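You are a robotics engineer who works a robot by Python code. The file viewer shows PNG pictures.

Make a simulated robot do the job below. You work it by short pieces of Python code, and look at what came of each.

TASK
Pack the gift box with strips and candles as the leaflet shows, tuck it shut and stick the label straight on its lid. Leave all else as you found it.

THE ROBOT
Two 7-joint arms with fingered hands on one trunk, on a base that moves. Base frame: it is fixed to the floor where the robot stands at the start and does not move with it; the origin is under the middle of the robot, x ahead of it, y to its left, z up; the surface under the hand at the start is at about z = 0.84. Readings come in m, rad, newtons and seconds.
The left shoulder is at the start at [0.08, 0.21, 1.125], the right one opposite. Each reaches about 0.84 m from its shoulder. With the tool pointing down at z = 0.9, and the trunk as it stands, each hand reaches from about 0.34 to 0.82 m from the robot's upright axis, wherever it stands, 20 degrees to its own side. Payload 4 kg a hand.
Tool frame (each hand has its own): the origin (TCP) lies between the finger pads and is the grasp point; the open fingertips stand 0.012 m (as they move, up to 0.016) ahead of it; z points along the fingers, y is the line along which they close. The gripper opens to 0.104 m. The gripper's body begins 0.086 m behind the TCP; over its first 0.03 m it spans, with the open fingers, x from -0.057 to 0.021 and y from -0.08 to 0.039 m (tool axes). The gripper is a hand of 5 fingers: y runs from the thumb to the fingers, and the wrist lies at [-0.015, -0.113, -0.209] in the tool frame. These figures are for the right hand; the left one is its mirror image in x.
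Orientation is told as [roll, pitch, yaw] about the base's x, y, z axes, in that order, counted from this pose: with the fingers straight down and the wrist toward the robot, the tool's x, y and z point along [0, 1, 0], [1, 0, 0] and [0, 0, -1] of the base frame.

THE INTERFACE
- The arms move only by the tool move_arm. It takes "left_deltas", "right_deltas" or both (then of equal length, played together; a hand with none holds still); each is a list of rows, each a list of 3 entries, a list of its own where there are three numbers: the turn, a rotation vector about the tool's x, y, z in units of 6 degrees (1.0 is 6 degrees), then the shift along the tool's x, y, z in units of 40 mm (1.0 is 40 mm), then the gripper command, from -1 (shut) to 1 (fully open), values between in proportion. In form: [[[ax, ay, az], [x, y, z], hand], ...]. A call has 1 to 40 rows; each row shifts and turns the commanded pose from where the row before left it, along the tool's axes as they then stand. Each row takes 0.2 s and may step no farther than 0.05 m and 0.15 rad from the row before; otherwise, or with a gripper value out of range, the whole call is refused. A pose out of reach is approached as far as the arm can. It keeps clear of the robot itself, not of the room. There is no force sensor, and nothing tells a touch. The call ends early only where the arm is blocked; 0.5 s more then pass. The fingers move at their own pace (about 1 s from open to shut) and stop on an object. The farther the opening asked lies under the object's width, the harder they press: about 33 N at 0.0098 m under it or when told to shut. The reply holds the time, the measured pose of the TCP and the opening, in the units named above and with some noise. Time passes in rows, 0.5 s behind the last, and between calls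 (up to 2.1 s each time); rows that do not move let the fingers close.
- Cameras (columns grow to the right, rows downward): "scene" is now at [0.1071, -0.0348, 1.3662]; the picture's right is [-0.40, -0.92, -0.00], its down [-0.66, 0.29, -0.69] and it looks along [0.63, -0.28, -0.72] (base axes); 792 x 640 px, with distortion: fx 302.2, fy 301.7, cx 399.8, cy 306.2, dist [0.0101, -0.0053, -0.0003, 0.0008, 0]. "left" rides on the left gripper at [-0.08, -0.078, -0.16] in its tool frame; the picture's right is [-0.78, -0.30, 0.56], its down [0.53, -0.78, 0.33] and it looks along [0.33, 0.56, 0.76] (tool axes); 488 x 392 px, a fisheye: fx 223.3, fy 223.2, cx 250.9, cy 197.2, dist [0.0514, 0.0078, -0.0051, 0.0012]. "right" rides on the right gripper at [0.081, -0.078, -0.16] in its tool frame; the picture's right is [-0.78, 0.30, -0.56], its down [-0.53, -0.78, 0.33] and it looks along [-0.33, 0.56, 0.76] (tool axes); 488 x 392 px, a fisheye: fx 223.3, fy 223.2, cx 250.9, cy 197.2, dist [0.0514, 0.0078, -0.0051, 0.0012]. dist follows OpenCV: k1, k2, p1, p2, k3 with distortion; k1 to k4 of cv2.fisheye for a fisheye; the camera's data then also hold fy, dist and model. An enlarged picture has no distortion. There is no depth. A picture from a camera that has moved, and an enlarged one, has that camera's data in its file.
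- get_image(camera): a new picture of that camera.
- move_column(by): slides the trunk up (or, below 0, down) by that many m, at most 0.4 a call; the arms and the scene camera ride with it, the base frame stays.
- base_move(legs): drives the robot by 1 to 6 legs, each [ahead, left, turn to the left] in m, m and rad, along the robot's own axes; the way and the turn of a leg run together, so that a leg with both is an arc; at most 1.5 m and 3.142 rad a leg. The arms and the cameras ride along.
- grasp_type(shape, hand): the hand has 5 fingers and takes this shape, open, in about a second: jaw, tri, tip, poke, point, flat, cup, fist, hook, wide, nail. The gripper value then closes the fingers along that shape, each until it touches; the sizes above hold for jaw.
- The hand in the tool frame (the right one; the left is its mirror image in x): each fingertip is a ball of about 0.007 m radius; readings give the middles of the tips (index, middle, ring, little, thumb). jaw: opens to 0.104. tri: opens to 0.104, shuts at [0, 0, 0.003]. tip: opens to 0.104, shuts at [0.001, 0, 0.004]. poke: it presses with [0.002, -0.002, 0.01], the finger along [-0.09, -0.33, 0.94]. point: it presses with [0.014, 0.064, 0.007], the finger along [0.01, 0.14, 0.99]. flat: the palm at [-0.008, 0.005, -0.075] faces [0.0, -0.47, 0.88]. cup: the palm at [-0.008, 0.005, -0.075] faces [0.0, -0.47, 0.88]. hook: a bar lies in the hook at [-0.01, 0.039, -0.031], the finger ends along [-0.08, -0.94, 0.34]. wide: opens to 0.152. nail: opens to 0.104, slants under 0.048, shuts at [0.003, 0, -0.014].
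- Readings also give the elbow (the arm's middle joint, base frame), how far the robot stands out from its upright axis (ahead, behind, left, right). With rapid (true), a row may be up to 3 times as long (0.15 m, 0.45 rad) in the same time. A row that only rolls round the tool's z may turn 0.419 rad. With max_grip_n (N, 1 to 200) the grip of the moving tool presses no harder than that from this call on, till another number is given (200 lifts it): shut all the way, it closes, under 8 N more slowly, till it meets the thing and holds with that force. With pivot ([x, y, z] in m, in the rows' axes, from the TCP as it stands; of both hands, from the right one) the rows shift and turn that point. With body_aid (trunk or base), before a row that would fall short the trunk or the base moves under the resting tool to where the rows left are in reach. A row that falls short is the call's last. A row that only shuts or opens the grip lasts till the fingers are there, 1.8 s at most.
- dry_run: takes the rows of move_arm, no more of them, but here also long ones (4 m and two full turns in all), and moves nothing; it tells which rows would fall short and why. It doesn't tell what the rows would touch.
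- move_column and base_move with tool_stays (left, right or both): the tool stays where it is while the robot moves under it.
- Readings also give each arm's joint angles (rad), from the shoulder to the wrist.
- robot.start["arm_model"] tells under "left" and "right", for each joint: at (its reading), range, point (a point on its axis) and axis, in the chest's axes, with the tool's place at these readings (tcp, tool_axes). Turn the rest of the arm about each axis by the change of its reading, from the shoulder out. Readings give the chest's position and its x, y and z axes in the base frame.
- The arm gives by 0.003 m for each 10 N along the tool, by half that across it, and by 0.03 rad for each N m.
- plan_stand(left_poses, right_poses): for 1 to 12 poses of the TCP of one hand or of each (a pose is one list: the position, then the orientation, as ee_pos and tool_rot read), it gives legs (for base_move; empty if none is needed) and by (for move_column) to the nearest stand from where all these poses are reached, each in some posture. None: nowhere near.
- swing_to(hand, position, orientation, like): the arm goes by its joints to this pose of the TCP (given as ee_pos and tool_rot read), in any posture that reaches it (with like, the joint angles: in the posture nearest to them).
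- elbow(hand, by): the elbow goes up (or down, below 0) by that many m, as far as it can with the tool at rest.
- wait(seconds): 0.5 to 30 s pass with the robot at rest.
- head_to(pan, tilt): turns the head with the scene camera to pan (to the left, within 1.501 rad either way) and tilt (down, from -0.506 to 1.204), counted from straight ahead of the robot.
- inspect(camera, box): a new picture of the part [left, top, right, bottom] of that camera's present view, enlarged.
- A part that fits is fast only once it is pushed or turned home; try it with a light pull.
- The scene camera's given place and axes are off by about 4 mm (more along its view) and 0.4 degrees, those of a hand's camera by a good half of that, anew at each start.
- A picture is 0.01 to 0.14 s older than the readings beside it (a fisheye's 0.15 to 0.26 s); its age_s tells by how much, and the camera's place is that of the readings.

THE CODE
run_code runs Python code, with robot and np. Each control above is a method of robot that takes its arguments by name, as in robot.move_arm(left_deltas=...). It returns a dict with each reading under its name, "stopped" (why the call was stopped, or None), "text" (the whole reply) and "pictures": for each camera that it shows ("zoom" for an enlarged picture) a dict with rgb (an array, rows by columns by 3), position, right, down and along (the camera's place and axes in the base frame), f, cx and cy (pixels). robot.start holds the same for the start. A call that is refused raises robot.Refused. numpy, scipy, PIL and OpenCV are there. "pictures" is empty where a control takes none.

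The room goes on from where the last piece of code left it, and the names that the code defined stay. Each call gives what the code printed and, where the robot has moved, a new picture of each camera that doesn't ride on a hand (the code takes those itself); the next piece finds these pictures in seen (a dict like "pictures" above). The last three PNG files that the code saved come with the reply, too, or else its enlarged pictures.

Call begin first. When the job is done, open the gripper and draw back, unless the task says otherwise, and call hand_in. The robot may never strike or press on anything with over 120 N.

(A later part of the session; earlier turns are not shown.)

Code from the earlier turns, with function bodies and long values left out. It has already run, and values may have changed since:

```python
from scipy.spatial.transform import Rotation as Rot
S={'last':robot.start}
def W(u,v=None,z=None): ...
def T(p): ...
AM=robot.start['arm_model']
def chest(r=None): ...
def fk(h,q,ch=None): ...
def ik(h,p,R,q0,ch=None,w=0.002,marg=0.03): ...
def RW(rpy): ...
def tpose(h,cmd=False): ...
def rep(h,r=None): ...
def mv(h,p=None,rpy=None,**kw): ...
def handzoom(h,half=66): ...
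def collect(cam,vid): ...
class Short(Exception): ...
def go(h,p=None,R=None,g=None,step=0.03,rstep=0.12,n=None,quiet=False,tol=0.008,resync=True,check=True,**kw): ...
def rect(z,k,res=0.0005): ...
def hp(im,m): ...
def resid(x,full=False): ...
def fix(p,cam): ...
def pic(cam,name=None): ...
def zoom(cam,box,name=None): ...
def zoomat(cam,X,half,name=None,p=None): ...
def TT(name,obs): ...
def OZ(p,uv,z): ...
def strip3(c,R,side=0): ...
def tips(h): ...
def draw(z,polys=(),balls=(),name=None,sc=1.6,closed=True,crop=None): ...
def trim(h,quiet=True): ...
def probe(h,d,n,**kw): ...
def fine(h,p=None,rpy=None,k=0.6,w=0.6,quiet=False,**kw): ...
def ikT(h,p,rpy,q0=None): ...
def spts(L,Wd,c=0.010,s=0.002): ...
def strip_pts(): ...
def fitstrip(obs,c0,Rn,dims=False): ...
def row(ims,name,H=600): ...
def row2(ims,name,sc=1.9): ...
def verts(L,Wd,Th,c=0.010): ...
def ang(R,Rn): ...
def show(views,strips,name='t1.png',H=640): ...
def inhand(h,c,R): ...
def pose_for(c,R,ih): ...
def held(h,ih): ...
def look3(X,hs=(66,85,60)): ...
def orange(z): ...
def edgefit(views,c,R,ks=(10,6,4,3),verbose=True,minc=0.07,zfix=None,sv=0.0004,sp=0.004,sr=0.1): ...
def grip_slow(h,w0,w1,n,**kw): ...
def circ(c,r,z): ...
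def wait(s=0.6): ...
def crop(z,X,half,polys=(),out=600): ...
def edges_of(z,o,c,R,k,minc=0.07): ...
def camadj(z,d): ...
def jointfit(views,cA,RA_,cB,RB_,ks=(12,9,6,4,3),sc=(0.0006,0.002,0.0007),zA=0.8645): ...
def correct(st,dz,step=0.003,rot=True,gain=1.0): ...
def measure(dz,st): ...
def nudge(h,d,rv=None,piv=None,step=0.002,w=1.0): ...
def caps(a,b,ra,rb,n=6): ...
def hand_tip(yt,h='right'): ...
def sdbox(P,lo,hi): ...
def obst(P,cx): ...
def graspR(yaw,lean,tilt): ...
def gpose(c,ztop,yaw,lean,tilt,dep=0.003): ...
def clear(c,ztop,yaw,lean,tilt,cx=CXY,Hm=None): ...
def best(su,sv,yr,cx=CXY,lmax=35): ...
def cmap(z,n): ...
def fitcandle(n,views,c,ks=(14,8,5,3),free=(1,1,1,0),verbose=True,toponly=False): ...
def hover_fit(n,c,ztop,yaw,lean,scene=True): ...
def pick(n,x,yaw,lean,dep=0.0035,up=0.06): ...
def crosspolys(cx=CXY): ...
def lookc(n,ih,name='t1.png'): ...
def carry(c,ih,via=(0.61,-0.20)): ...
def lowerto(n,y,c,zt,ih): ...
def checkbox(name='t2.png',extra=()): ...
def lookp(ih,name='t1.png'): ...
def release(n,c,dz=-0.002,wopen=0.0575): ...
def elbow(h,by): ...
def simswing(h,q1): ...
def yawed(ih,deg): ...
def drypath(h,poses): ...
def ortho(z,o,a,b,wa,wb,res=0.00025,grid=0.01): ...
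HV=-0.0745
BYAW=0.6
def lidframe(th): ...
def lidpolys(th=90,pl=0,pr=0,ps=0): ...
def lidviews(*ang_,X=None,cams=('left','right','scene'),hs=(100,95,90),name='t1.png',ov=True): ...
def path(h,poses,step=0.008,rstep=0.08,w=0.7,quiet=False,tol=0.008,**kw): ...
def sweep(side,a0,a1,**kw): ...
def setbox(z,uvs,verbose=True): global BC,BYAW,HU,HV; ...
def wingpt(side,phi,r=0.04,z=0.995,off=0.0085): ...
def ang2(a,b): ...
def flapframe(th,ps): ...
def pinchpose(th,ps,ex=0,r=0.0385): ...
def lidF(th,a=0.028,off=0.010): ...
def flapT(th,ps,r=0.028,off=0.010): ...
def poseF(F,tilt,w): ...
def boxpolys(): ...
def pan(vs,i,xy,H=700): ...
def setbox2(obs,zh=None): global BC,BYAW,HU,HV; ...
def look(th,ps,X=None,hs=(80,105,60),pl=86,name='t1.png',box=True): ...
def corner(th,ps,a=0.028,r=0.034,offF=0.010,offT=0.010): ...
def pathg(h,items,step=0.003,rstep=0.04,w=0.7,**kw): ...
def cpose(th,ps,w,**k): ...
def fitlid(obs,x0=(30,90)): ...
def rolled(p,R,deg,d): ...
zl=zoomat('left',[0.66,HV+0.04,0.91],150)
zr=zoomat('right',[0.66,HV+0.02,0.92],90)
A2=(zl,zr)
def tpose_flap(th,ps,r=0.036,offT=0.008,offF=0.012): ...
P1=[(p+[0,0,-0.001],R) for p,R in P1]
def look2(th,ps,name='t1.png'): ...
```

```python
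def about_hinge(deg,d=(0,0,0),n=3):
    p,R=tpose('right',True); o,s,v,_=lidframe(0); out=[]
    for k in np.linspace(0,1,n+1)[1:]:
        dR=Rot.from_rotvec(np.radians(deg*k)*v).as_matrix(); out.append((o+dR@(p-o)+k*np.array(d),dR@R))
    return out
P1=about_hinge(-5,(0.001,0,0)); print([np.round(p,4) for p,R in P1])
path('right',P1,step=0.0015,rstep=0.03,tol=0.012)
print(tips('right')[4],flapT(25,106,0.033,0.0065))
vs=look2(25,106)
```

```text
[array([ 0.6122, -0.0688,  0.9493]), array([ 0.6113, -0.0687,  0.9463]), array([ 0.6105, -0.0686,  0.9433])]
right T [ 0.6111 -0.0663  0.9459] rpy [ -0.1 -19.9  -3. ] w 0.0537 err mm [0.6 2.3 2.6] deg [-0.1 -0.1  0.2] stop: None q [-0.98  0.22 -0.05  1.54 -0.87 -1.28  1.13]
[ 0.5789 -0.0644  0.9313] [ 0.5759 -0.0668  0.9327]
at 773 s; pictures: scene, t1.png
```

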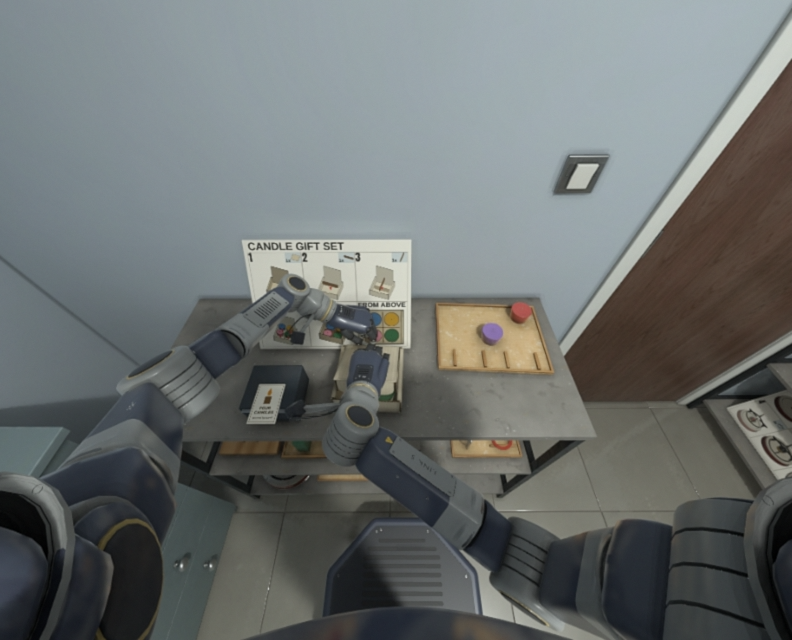

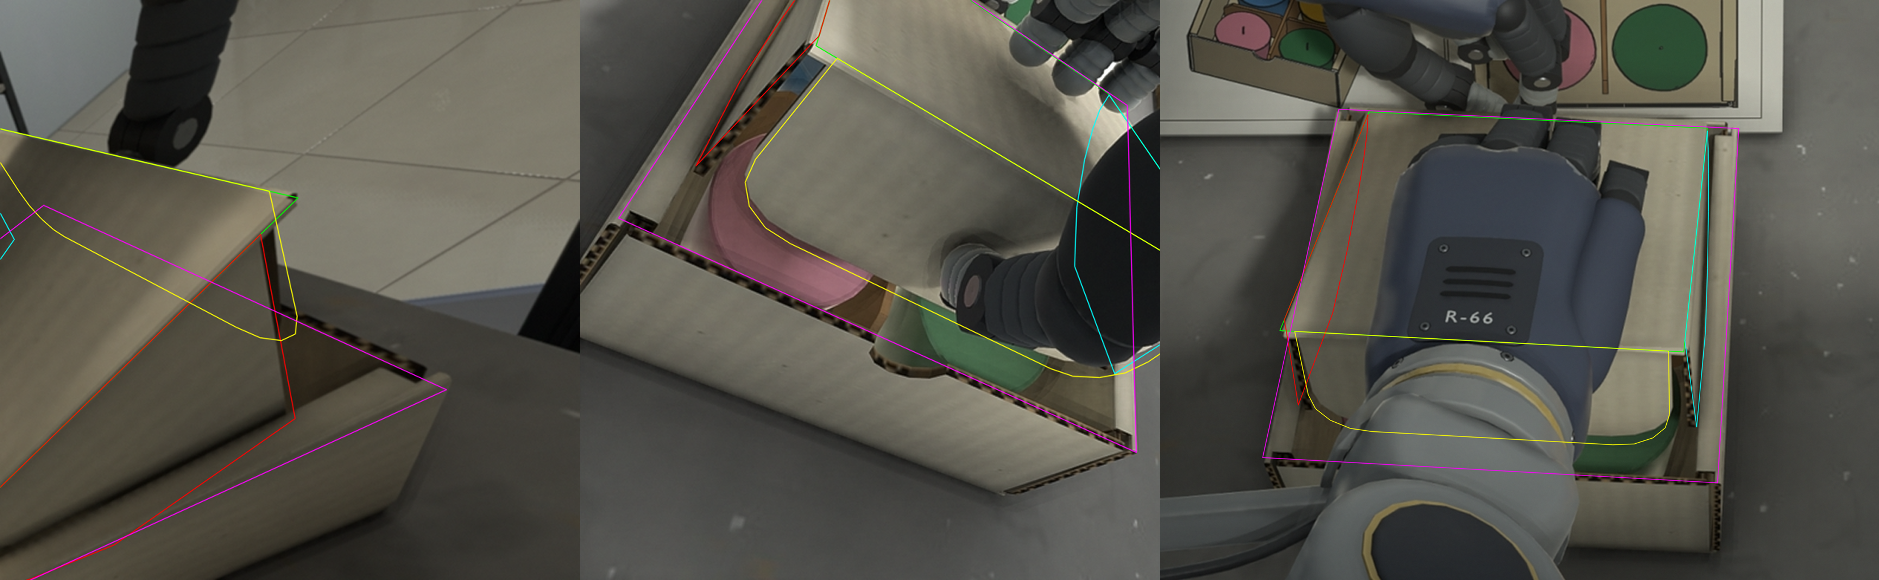

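```python
P1=about_hinge(-5.5,(-0.002,0,0))
path('right',P1,step=0.0015,rstep=0.03,tol=0.012)
print(tips('right'),flapT(19,107,0.033,0.0065))
vs=look2(19,107)
```

```text
right T [ 0.6043 -0.0677  0.9363] rpy [ -0.  -25.   -3.4] w 0.0541 err mm [-1.   0.8  3.1] deg [ 0.   0.3 -0.2] stop: None q [-1.    0.18 -0.08  1.5  -1.   -1.25  1.26]
[[ 0.637  -0.063   0.9461]
 [ 0.6358 -0.0824  0.9474]
 [ 0.6345 -0.0963  0.9513]
 [ 0.6301 -0.1124  0.9627]
 [ 0.5735 -0.0656  0.9189]] [ 0.5743 -0.0667  0.918 ]
at 776 s; pictures: scene, t1.png
```

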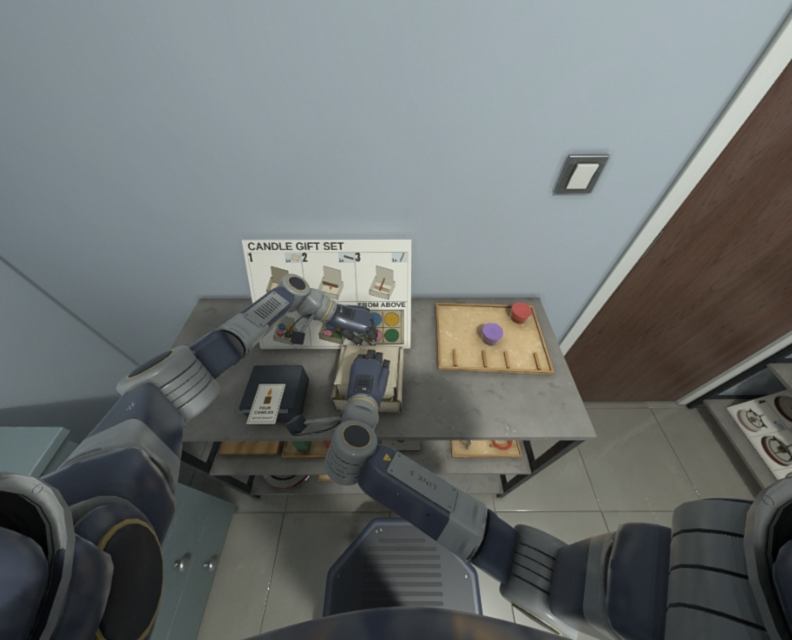

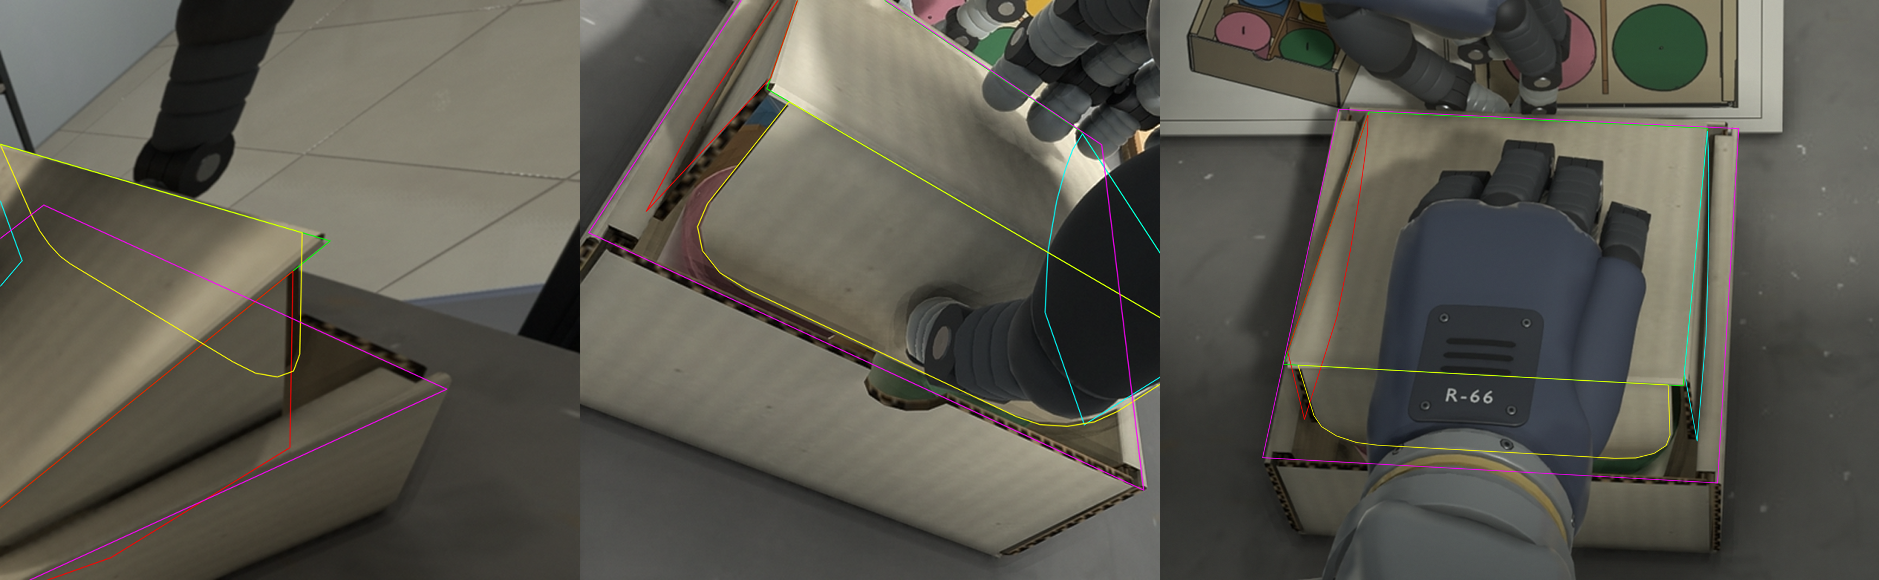

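```python
tp=tips('right'); c,d,m,v=flapframe(19.5,109); o,s,_,n=lidframe(19.5)
print([(round((c-t)@s,4),round(-(t-c)@n,4)) for t in tp[:3]])
F=lidF(18.5,0.056,0.008)+[0,0,-0.002]; print(F)
items=[poseF(F,tl,w)+(w,) for tl,w in ((-20,0.055),(-16,0.06),(-11,0.066),(-6,0.072))]
pathg('right',items,step=0.002,rstep=0.03)
print(tips('right'))
vs=look2(18.5,103)
```

```text
[(np.float64(0.0532), np.float64(0.0127)), (np.float64(0.0526), np.float64(0.0139)), (np.float64(0.0508), np.float64(0.0173))]
[ 0.6371 -0.0702  0.9374]
right T [ 0.5957 -0.0688  0.9396] rpy [-0.3 -6.1 -3.3] w 0.0748 err mm [ 1.6 -1.1  2.7] deg [-0.3 -0.1 -0.2] stop: None q [-0.95  0.3  -0.    1.56 -0.63 -1.43  0.96]
[[ 0.6392 -0.0655  0.9406]
 [ 0.6379 -0.0829  0.9396]
 [ 0.6373 -0.0978  0.9438]
 [ 0.636  -0.115   0.9575]
 [ 0.5524 -0.0669  0.9307]]
at 779 s; pictures: scene, t1.png
```

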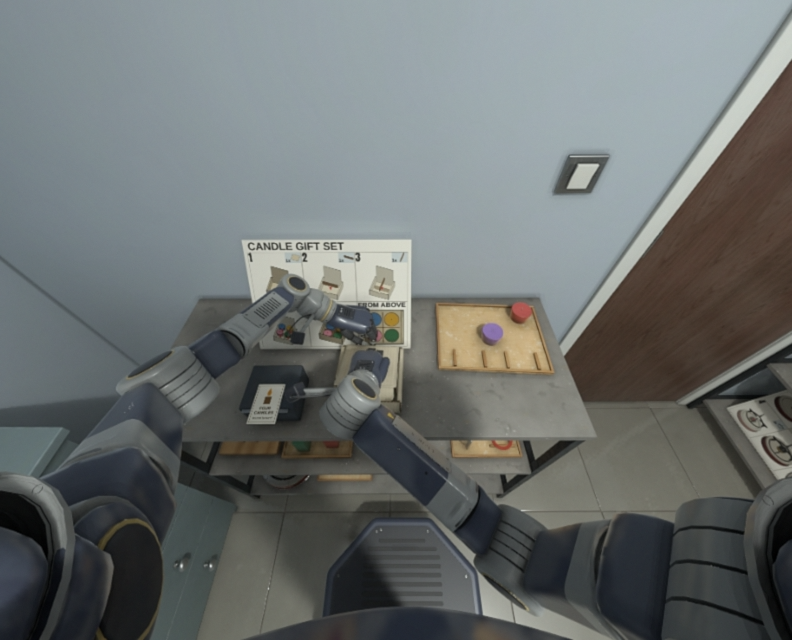

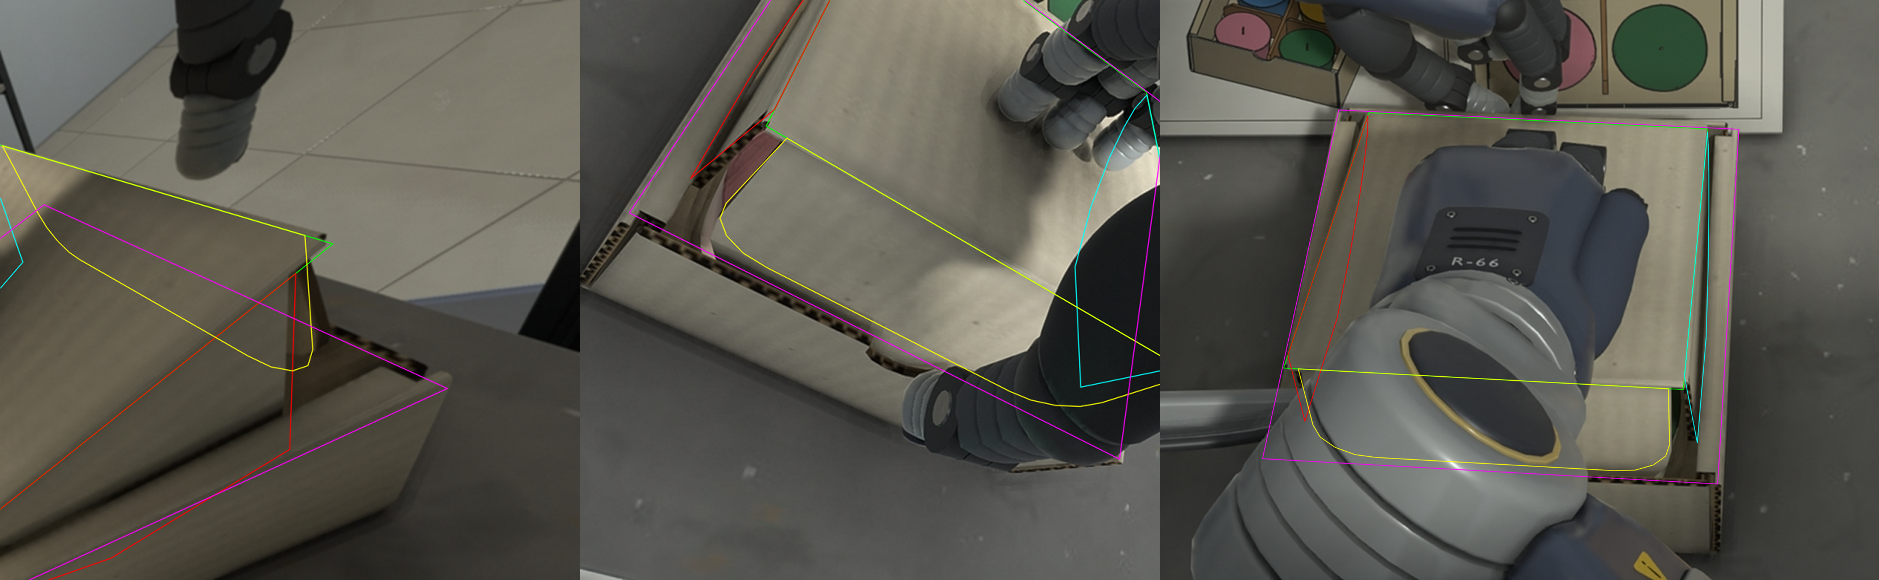

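```python
w1=0.072
path('right',[poseF(lidF(th,0.056,0.008)+[0,0,-0.002],tl,w1) for th,tl in ((15,-3),(12,0),(8,3))],step=0.0015,rstep=0.03,tol=0.012)
print(tips('right'),lidF(8,0.056,0.008))
vs=look2(8,96)
```

```text
right T [ 0.59   -0.0642  0.931 ] rpy [ 0.1  2.6 -3.2] w 0.0744 err mm [0.4 3.3 1.8] deg [ 0.1 -0.4 -0. ] stop: None q [-0.96  0.36  0.09  1.52 -0.5  -1.49  0.87]
[[ 0.6332 -0.0607  0.9255]
 [ 0.6305 -0.0773  0.925 ]
 [ 0.6318 -0.0931  0.9284]
 [ 0.6326 -0.1105  0.9419]
 [ 0.5459 -0.0622  0.9288]] [ 0.6322 -0.0699  0.925 ]
at 782 s; pictures: scene, t1.png
```

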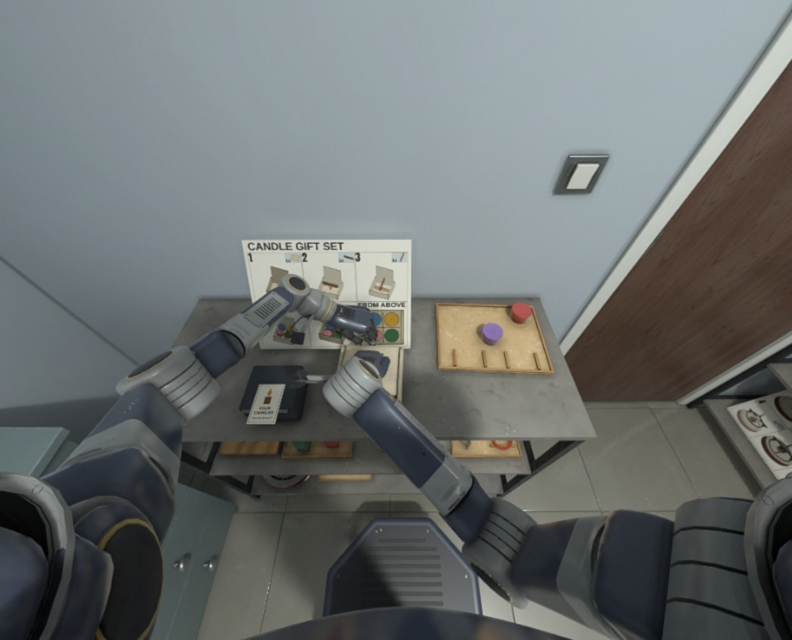

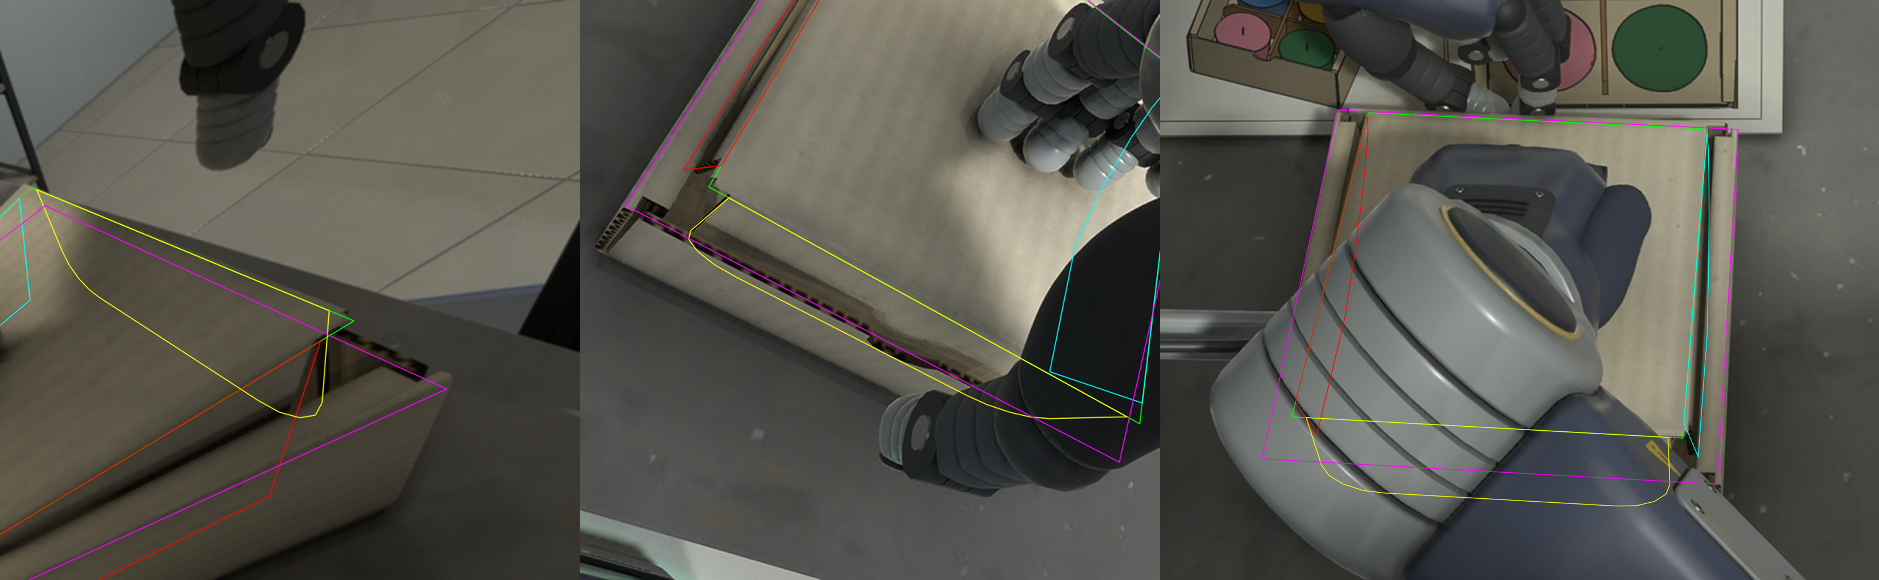

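```python
path('right',[poseF(lidF(th,0.056,0.008)+[0,0,-0.002],tl,w1) for th,tl in ((4,5),(0,6))],step=0.0012,rstep=0.03,tol=0.012)
print(tips('right'),lidF(0,0.056,0.008))
zl=zoomat('left',[0.585,HV+0.065,0.91],50); zr=zoomat('right',[0.58,HV+0.04,0.905],50); zs=zoomat('scene',[0.63,HV,0.92],55)
row([zl,zr,zs],'t1.png',700)
row([draw(z,lidpolys(0,88,88,90)[:1]+boxpolys()[:1]) for z in (zl,zr,zs)],'t2.png',700)
```

```text
right T [ 0.5887 -0.0667  0.9217] rpy [ 0.1  5.7 -3.3] w 0.0748 err mm [0.7 0.7 1.7] deg [ 0.  -0.3 -0.1] stop: None q [-0.94  0.37  0.11  1.49 -0.46 -1.5   0.85]
[[ 0.6315 -0.0633  0.9139]
 [ 0.6305 -0.0807  0.9132]
 [ 0.6302 -0.0956  0.9168]
 [ 0.6318 -0.1131  0.9302]
 [ 0.5445 -0.0647  0.9219]] [ 0.6303 -0.0698  0.9135]
at 785 s; pictures: scene, t1.png, t2.png
```

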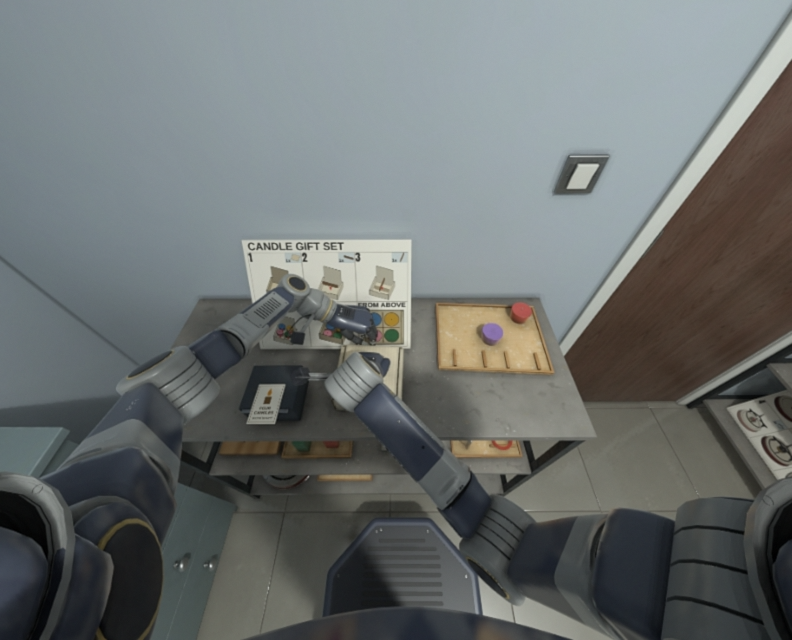

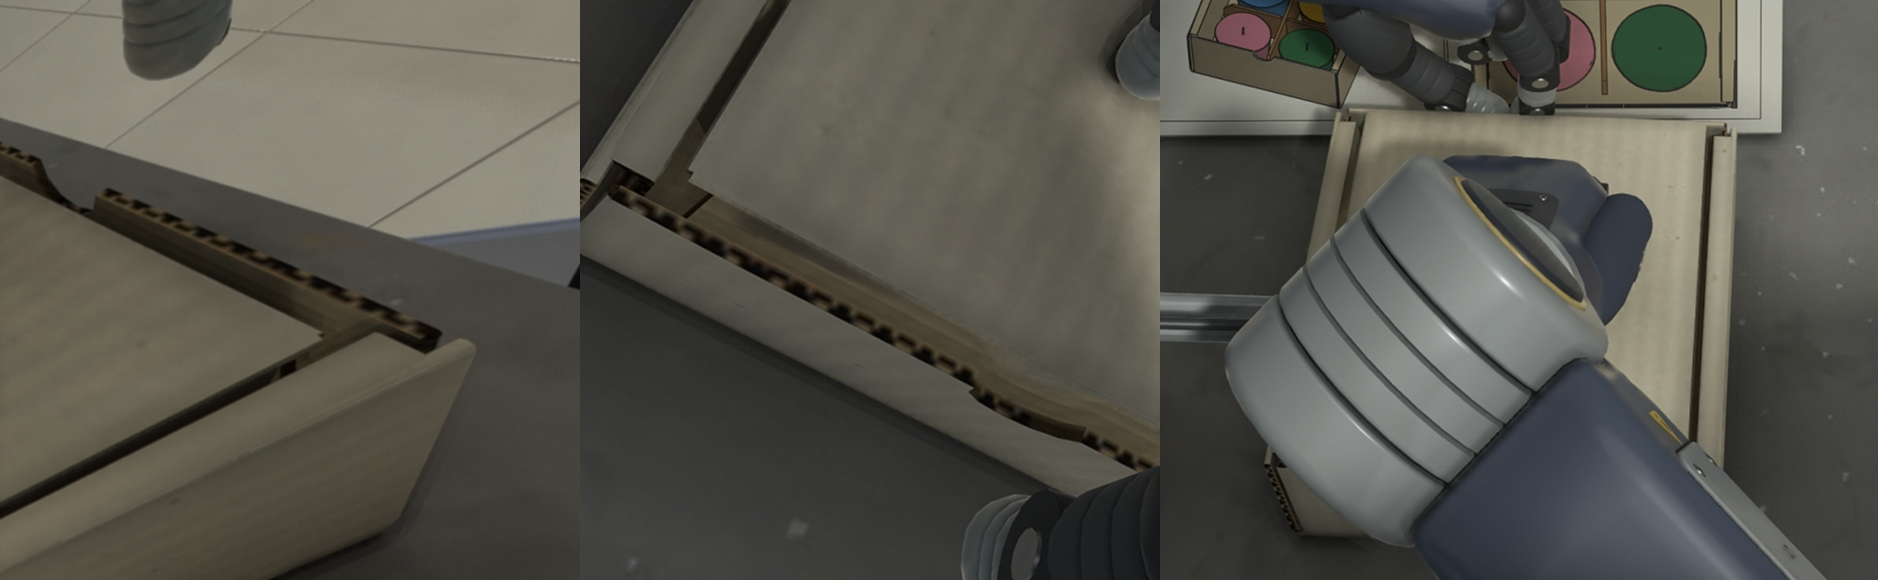

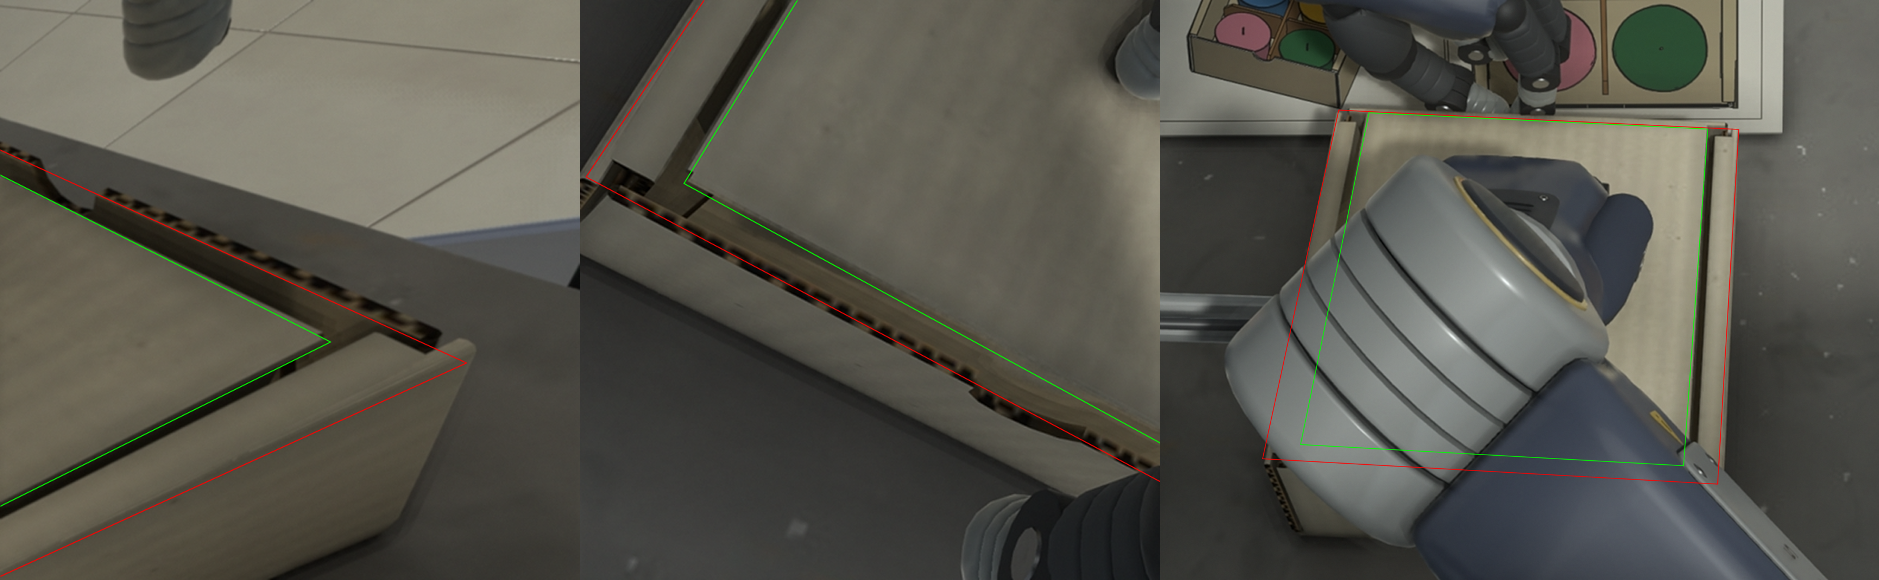

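```python
nudge('right',[0,0,-0.002],step=0.0007)
print(tips('right')[:2])
za=zoomat('left',[0.585,HV+0.065,0.91],50)
p,R=tpose('right',True)
fine('right',p+[0,0,0.02],R,k=0,step=0.003)
wait(2)
zl=zoomat('left',[0.585,HV+0.065,0.91],50); zr=zoomat('right',[0.58,HV+0.04,0.905],50)
row([draw(z,lidpolys(0,88,88,90)[:1]) for z in (za,zl,zr)],'t1.png',700)
```

```text
right T [ 0.589  -0.0683  0.9201] rpy [ 0.1  5.7 -3.3] w 0.0747 err mm [ 0.9 -0.9  2.1] deg [ 0.  -0.3 -0.1] stop: None q [-0.94  0.37  0.11  1.48 -0.46 -1.49  0.85]
[[ 0.6318 -0.0649  0.9123]
 [ 0.6314 -0.081   0.9117]]
right T [ 0.5891 -0.0661  0.9364] rpy [ 0.1  5.8 -3.3] w 0.0748 err mm [ 1.1  1.3 -1.6] deg [ 0.  -0.2 -0.1] stop: None q [-0.94  0.39  0.1   1.52 -0.46 -1.55  0.82]
at 791 s; pictures: scene, t1.png
```

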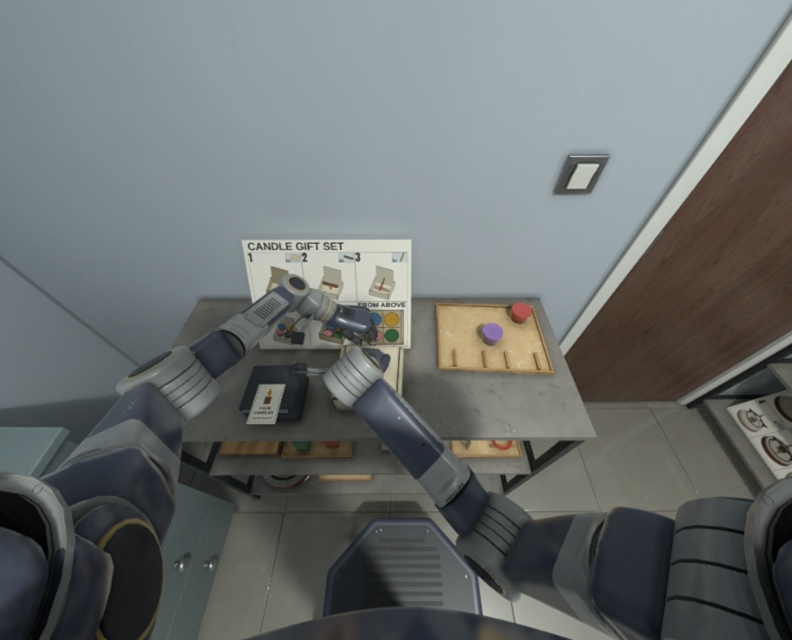

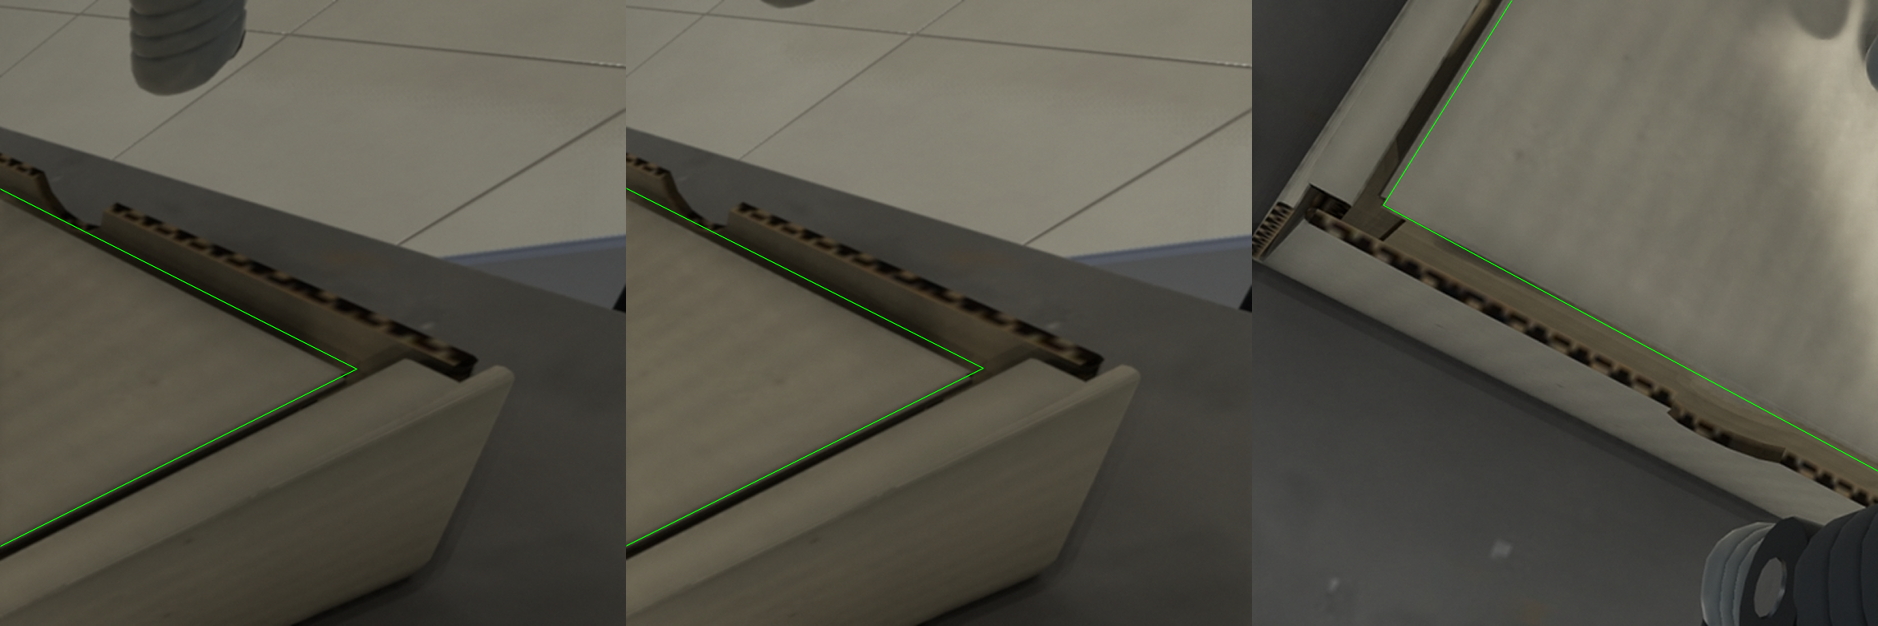

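```python
p,R=tpose('left',True)
fine('left',p+[0.006,0,0.0],R,k=0,step=0.003,quiet=True,w=0)
mv('right',[0.58,-0.09,1.02],graspR(0,0,0),step=0.02)
mv('right',[0.60,-0.28,1.06],graspR(0,0,0),step=0.025)
mv('left',p+[0.006,0.01,0.09],R,step=0.012)
mv('left',[0.68,0.20,1.08],R,step=0.02)
print(drypath('left',[(np.array([0.62,0.32,1.08]),graspR(0,0,-10))]))
zb=zoomat('scene',[0.62,-0.0,0.90],85,'t1.png')
```

```text
right T [ 0.5791 -0.0925  1.023 ] rpy [-0.1  0.1 -0.1] w 0.0748 err mm [-0.9 -2.5  3. ] deg [-0.1  0.1 -0.1] stop: None q [-0.93  0.4   0.06  1.79 -0.51 -1.72  0.66]
right T [ 0.6018 -0.2783  1.0603] rpy [-0.1  0.2  0. ] w 0.0748 err mm [1.8 1.7 0.3] deg [-0.1  0.2  0. ] stop: None q [-0.55  0.29  0.29  2.15 -0.23 -1.79  0.11]
left T [ 0.733  -0.0513  0.981 ] rpy [ -0.1 -15.1 -93.4] w 0.0056 err mm [ 1.5 -1.3 -2. ] deg [-0.1  0.1  0.1] stop: None q [ 0.54  1.15 -1.41  0.84  2.08 -1.28 -1.56]
left T [0.6777 0.1986 1.0808] rpy [  0.1 -15.2 -93.6] w 0.0056 err mm [-2.3 -1.4  0.8] deg [-0.2 -0.   0. ] stop: None q [ 0.96  1.34 -1.33  0.74  2.12 -1.8  -1.77]
12
every row is in reach
left fingertips at the last pose, as now bent (base frame): [[0.701, 0.08, 1.079], [0.683, 0.097, 1.127], [0.683, 0.114, 1.135], [0.686, 0.126, 1.141], [0.68, 0.089, 1.077]]
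at 801 s; pictures: scene, t1.png
```

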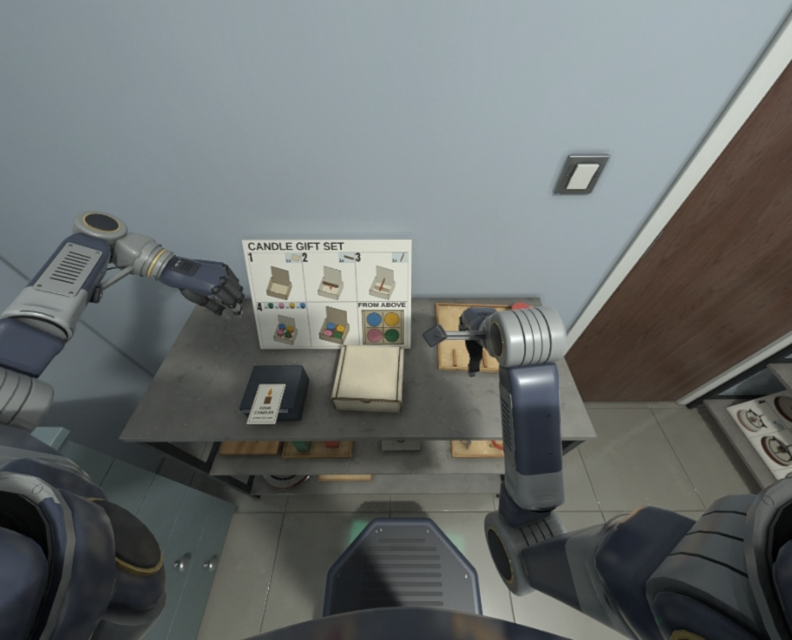

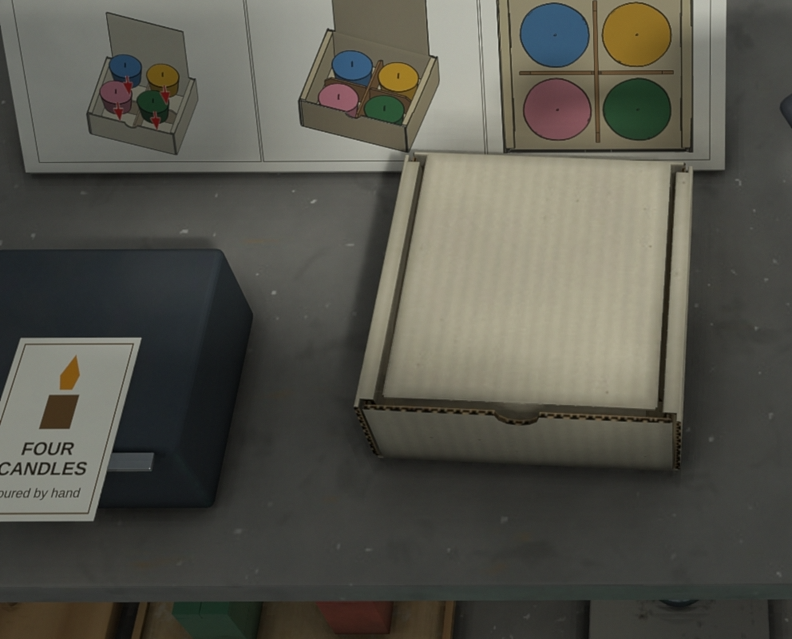

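```python
setbox(zb,[(354,402),(684,418),(693,167),(405,152)])
mv('left',[0.62,0.27,1.08],graspR(0,0,-10),step=0.02,rstep=0.12)
elbow('left',-0.15)
print(S['last']['robot x, y, heading'],T(np.array(S['last']['chest position'])),S['last']['trunk travel left (down, up)'],S['last']['stands out'])
```

```text
box centre [ 0.6417 -0.0712] yaw -2.7 hinge 0.7138 -0.0746 res 1.6
left T [0.6207 0.271  1.0811] rpy [  0.7 -10.   -0.2] w 0.0056 err mm [0.7 1.  1.1] deg [ 0.7 -0.  -0.1] stop: None q [ 1.76  1.38 -1.64  1.9   1.2  -0.76  0.21]
left T [0.6209 0.2707 1.0809] rpy [  0.6 -10.   -0.2] w 0.0056 err mm [0.9 0.7 0.9] deg [ 0.6 -0.  -0.1] stop: None q [ 1.66  0.82 -1.18  1.89  0.96 -1.25 -0.11]
elbow [0.2149 0.271  1.1117]
[0.1077, -0.2027, -0.355] [ 0.1743 -0.1487  1.3249] [-0.7, 0.14] [0.501, 0.27, 0.494, 0.297]
at 806 s; pictures: scene
```

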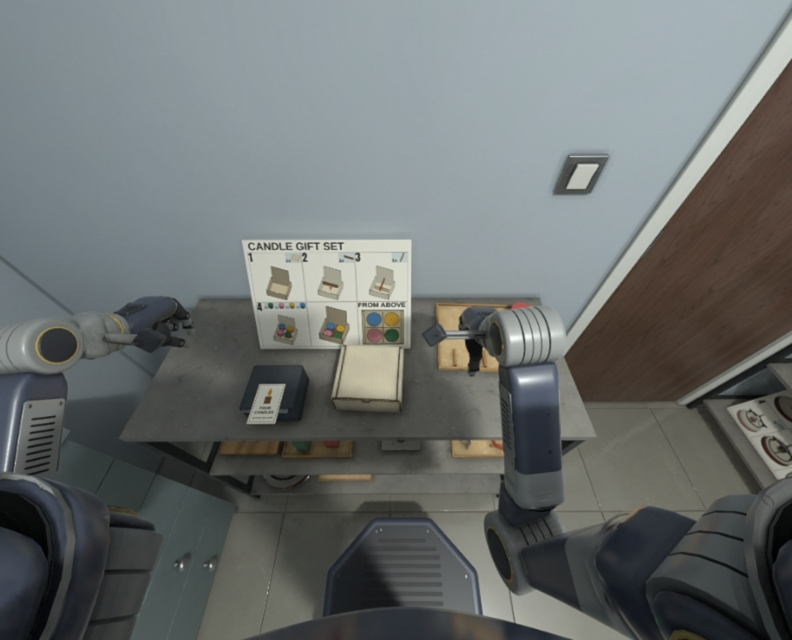

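```python
c0,Rc0=chest()
def chain(h,ch,wps,q0,verbose=True,n=5):
    q=np.array(q0); rg=np.array(AM[h]['range']); worst=9; emax=0; prev=None; jump=0
    for p,R in wps:
        ks=[1.0] if prev is None else np.linspace(0,1,n+1)[1:]
        for k in ks:
            if prev is None: pp,RR=np.array(p),R
            else:
                pp=prev[0]*(1-k)+np.array(p)*k; RR=Rot.from_rotvec(k*Rot.from_matrix(R@prev[1].T).as_rotvec()).as_matrix()@prev[1]
            qn,e,er=ik(h,W(pp),RW(RR),q,ch=ch,marg=0.08)
            if prev is not None: jump=max(jump,np.abs(qn-q).max())
            q=qn; emax=max(emax,e+0.2*er); worst=min(worst,np.minimum(q-rg[:,0],rg[:,1]-q).min())
        prev=(np.array(p),R)
        if verbose: print('  ',np.round(p,3),np.round(q,2),'elbow',np.round(T(fk(h,q,ch)[2][3]),2))
    print('margin %.2f err %.1f mm jump %.2f'%(worst,emax*1000,jump))
WL=[([0.47,0.20,1.0],graspR(0,0,-10)),([0.47,0.15,0.98],graspR(0,0,-45)),([0.46,0.15,0.915],graspR(0,0,-90)),([0.524,0.15,0.915],graspR(0,0,-90)),([0.50,0.15,0.99],graspR(0,0,-85)),([0.57,-0.07,1.01],graspR(-3,0,-65)),([0.61,-0.07,0.945],graspR(-3,0,-60))]
for cu,cv,cz in [(0.02,-0.15,1.2),(0.02,-0.2,1.125),(-0.02,-0.15,1.125),(0.05,-0.15,1.325),(0.0,-0.15,1.2)]:
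    print(cu,cv,cz); chain('left',(W([cu,cv,cz]),Rc0),WL,[0.5,0.3,-0.3,2.0,0.2,-1.6,0])
```

```text
0.02 -0.15 1.2
   [0.47 0.2  1.  ] [ 0.72  0.49 -0.14  2.07  0.48 -1.78 -0.27] elbow [0.19 0.15 0.93]
   [0.47 0.15 0.98] [ 0.74 -0.24 -0.1   2.21  0.92 -0.83 -0.86] elbow [0.03 0.   0.91]
   [0.46  0.15  0.915] [ 1.12 -0.28 -0.34  1.37  2.44 -1.31 -2.46] elbow [ 0.05 -0.03  0.92]
   [0.524 0.15  0.915] [ 1.08 -0.09 -0.56  1.24  2.65 -1.16 -2.63] elbow [0.07 0.03 0.9 ]
   [0.5  0.15 0.99] [ 1.05 -0.26 -0.4   1.68  2.34 -0.92 -2.3 ] elbow [ 0.04 -0.02  0.91]
   [ 0.57 -0.07  1.01] [ 1.24 -0.37 -1.36  1.85  2.17 -0.03 -2.54] elbow [ 0.04 -0.04  0.92]
   [ 0.61  -0.07   0.945] [ 1.54 -0.39 -1.55  1.62  2.17 -0.1  -2.55] elbow [ 0.07 -0.05  0.92]
margin 0.21 err 0.1 mm jump 0.46
0.02 -0.2 1.125
   [0.47 0.2  1.  ] [ 0.9   0.82 -0.2   1.93  0.69 -1.93 -0.19] elbow [0.22 0.18 0.91]
   [0.47 0.15 0.98] [ 0.92  0.1  -0.11  2.25  0.9  -1.16 -0.6 ] elbow [0.1  0.02 0.82]
   [0.46  0.15  0.915] [ 1.14 -0.22 -0.27  1.6   2.36 -1.16 -2.19] elbow [ 0.06 -0.06  0.84]
   [0.524 0.15  0.915] [ 1.07 -0.05 -0.43  1.47  2.51 -0.99 -2.36] elbow [ 0.07 -0.01  0.83]
   [0.5  0.15 0.99] [ 1.07 -0.12 -0.34  1.84  2.17 -0.79 -1.94] elbow [ 0.07 -0.03  0.83]
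   [ 0.57 -0.07  1.01] [ 1.6  -0.62 -1.47  2.06  0.7  -0.46 -1.23] elbow [ 0.08 -0.16  0.88]
   [ 0.61  -0.07   0.945] [ 1.73 -0.54 -1.55  1.85  0.78 -0.39 -1.28] elbow [ 0.1  -0.15  0.87]
margin 0.08 err 0.2 mm jump 0.67
-0.02 -0.15 1.125
   [0.47 0.2  1.  ] [ 0.64  0.82 -0.14  1.92  0.49 -1.92 -0.14] elbow [0.22 0.19 0.9 ]
   [0.47 0.15 0.98] [ 0.61  0.1  -0.1   2.24  0.6  -1.02 -0.41] elbow [0.07 0.07 0.82]
   [0.46  0.15  0.915] [ 0.96 -0.22 -0.36  1.6   2.5  -1.   -2.43] elbow [ 0.   -0.    0.84]
   [0.524 0.15  0.915] [ 0.9  -0.01 -0.51  1.44  2.73 -0.87 -2.63] elbow [0.04 0.05 0.82]
   [0.5  0.15 0.99] [ 0.89 -0.1  -0.42  1.82  2.33 -0.59 -2.2 ] elbow [0.02 0.03 0.83]
   [ 0.57 -0.07  1.01] [ 0.33  0.3  -0.81  1.88  2.25  0.57 -2.2 ] elbow [0.12 0.1  0.83]
   [ 0.61  -0.07   0.945] [ 0.3   0.33 -0.77  1.66  2.18  0.5  -2.04] elbow [0.13 0.1  0.84]
margin 0.09 err 0.1 mm jump 0.58
0.05 -0.15 1.325
   [0.47 0.2  1.  ] [ 0.74  0.05 -0.08  2.03  0.48 -1.4  -0.58] elbow [0.12 0.06 1.02]
   [0.47 0.15 0.98] [ 0.84 -0.44 -0.06  1.9   1.46 -0.77 -1.59] elbow [ 0.03 -0.05  1.06]
   [0.46  0.15  0.915] [ 1.08 -0.07 -0.31  0.72  2.53 -1.69 -2.71] elbow [0.1  0.03 1.03]
   [0.524 0.15  0.915] [ 0.63  0.11 -0.16  0.57  2.78 -1.6  -2.85] elbow [0.14 0.07 1.02]
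   [0.5  0.15 0.99] [ 0.68 -0.21 -0.06  1.23  2.59 -1.25 -2.6 ] elbow [0.06 0.01 1.04]
   [ 0.57 -0.07  1.01] [ 1.1  -0.5  -0.96  1.54  2.49 -0.52 -2.92] elbow [ 0.04 -0.07  1.07]
   [ 0.61  -0.07   0.945] [ 1.46 -0.45 -1.22  1.27  2.44 -0.56 -2.92] elbow [ 0.09 -0.07  1.06]
margin 0.08 err 0.1 mm jump 0.36
0.0 -0.15 1.2
   [0.47 0.2  1.  ] [ 0.69  0.53 -0.16  2.01  0.46 -1.75 -0.26] elbow [0.18 0.15 0.93]
   [0.47 0.15 0.98] [ 0.7  -0.18 -0.12  2.17  0.85 -0.8  -0.79] elbow [0.02 0.02 0.91]
   [0.46  0.15  0.915] [ 1.08 -0.22 -0.39  1.34  2.5  -1.25 -2.51] elbow [ 0.03 -0.01  0.91]
   [0.524 0.15  0.915] [ 1.01 -0.02 -0.58  1.19  2.75 -1.12 -2.71] elbow [0.06 0.05 0.9 ]
   [0.5  0.15 0.99] [ 1.   -0.2  -0.43  1.64  2.41 -0.86 -2.36] elbow [0.03 0.   0.91]
   [ 0.57 -0.07  1.01] [ 1.42 -0.34 -1.55  1.79  2.35 -0.01 -2.7 ] elbow [ 0.04 -0.04  0.92]
   [ 0.61  -0.07   0.945] [ 1.72 -0.37 -1.75  1.55  2.33 -0.08 -2.69] elbow [ 0.07 -0.04  0.92]
margin 0.11 err 0.1 mm jump 0.50
at 806 s; pictures: none, as the robot has not moved
```

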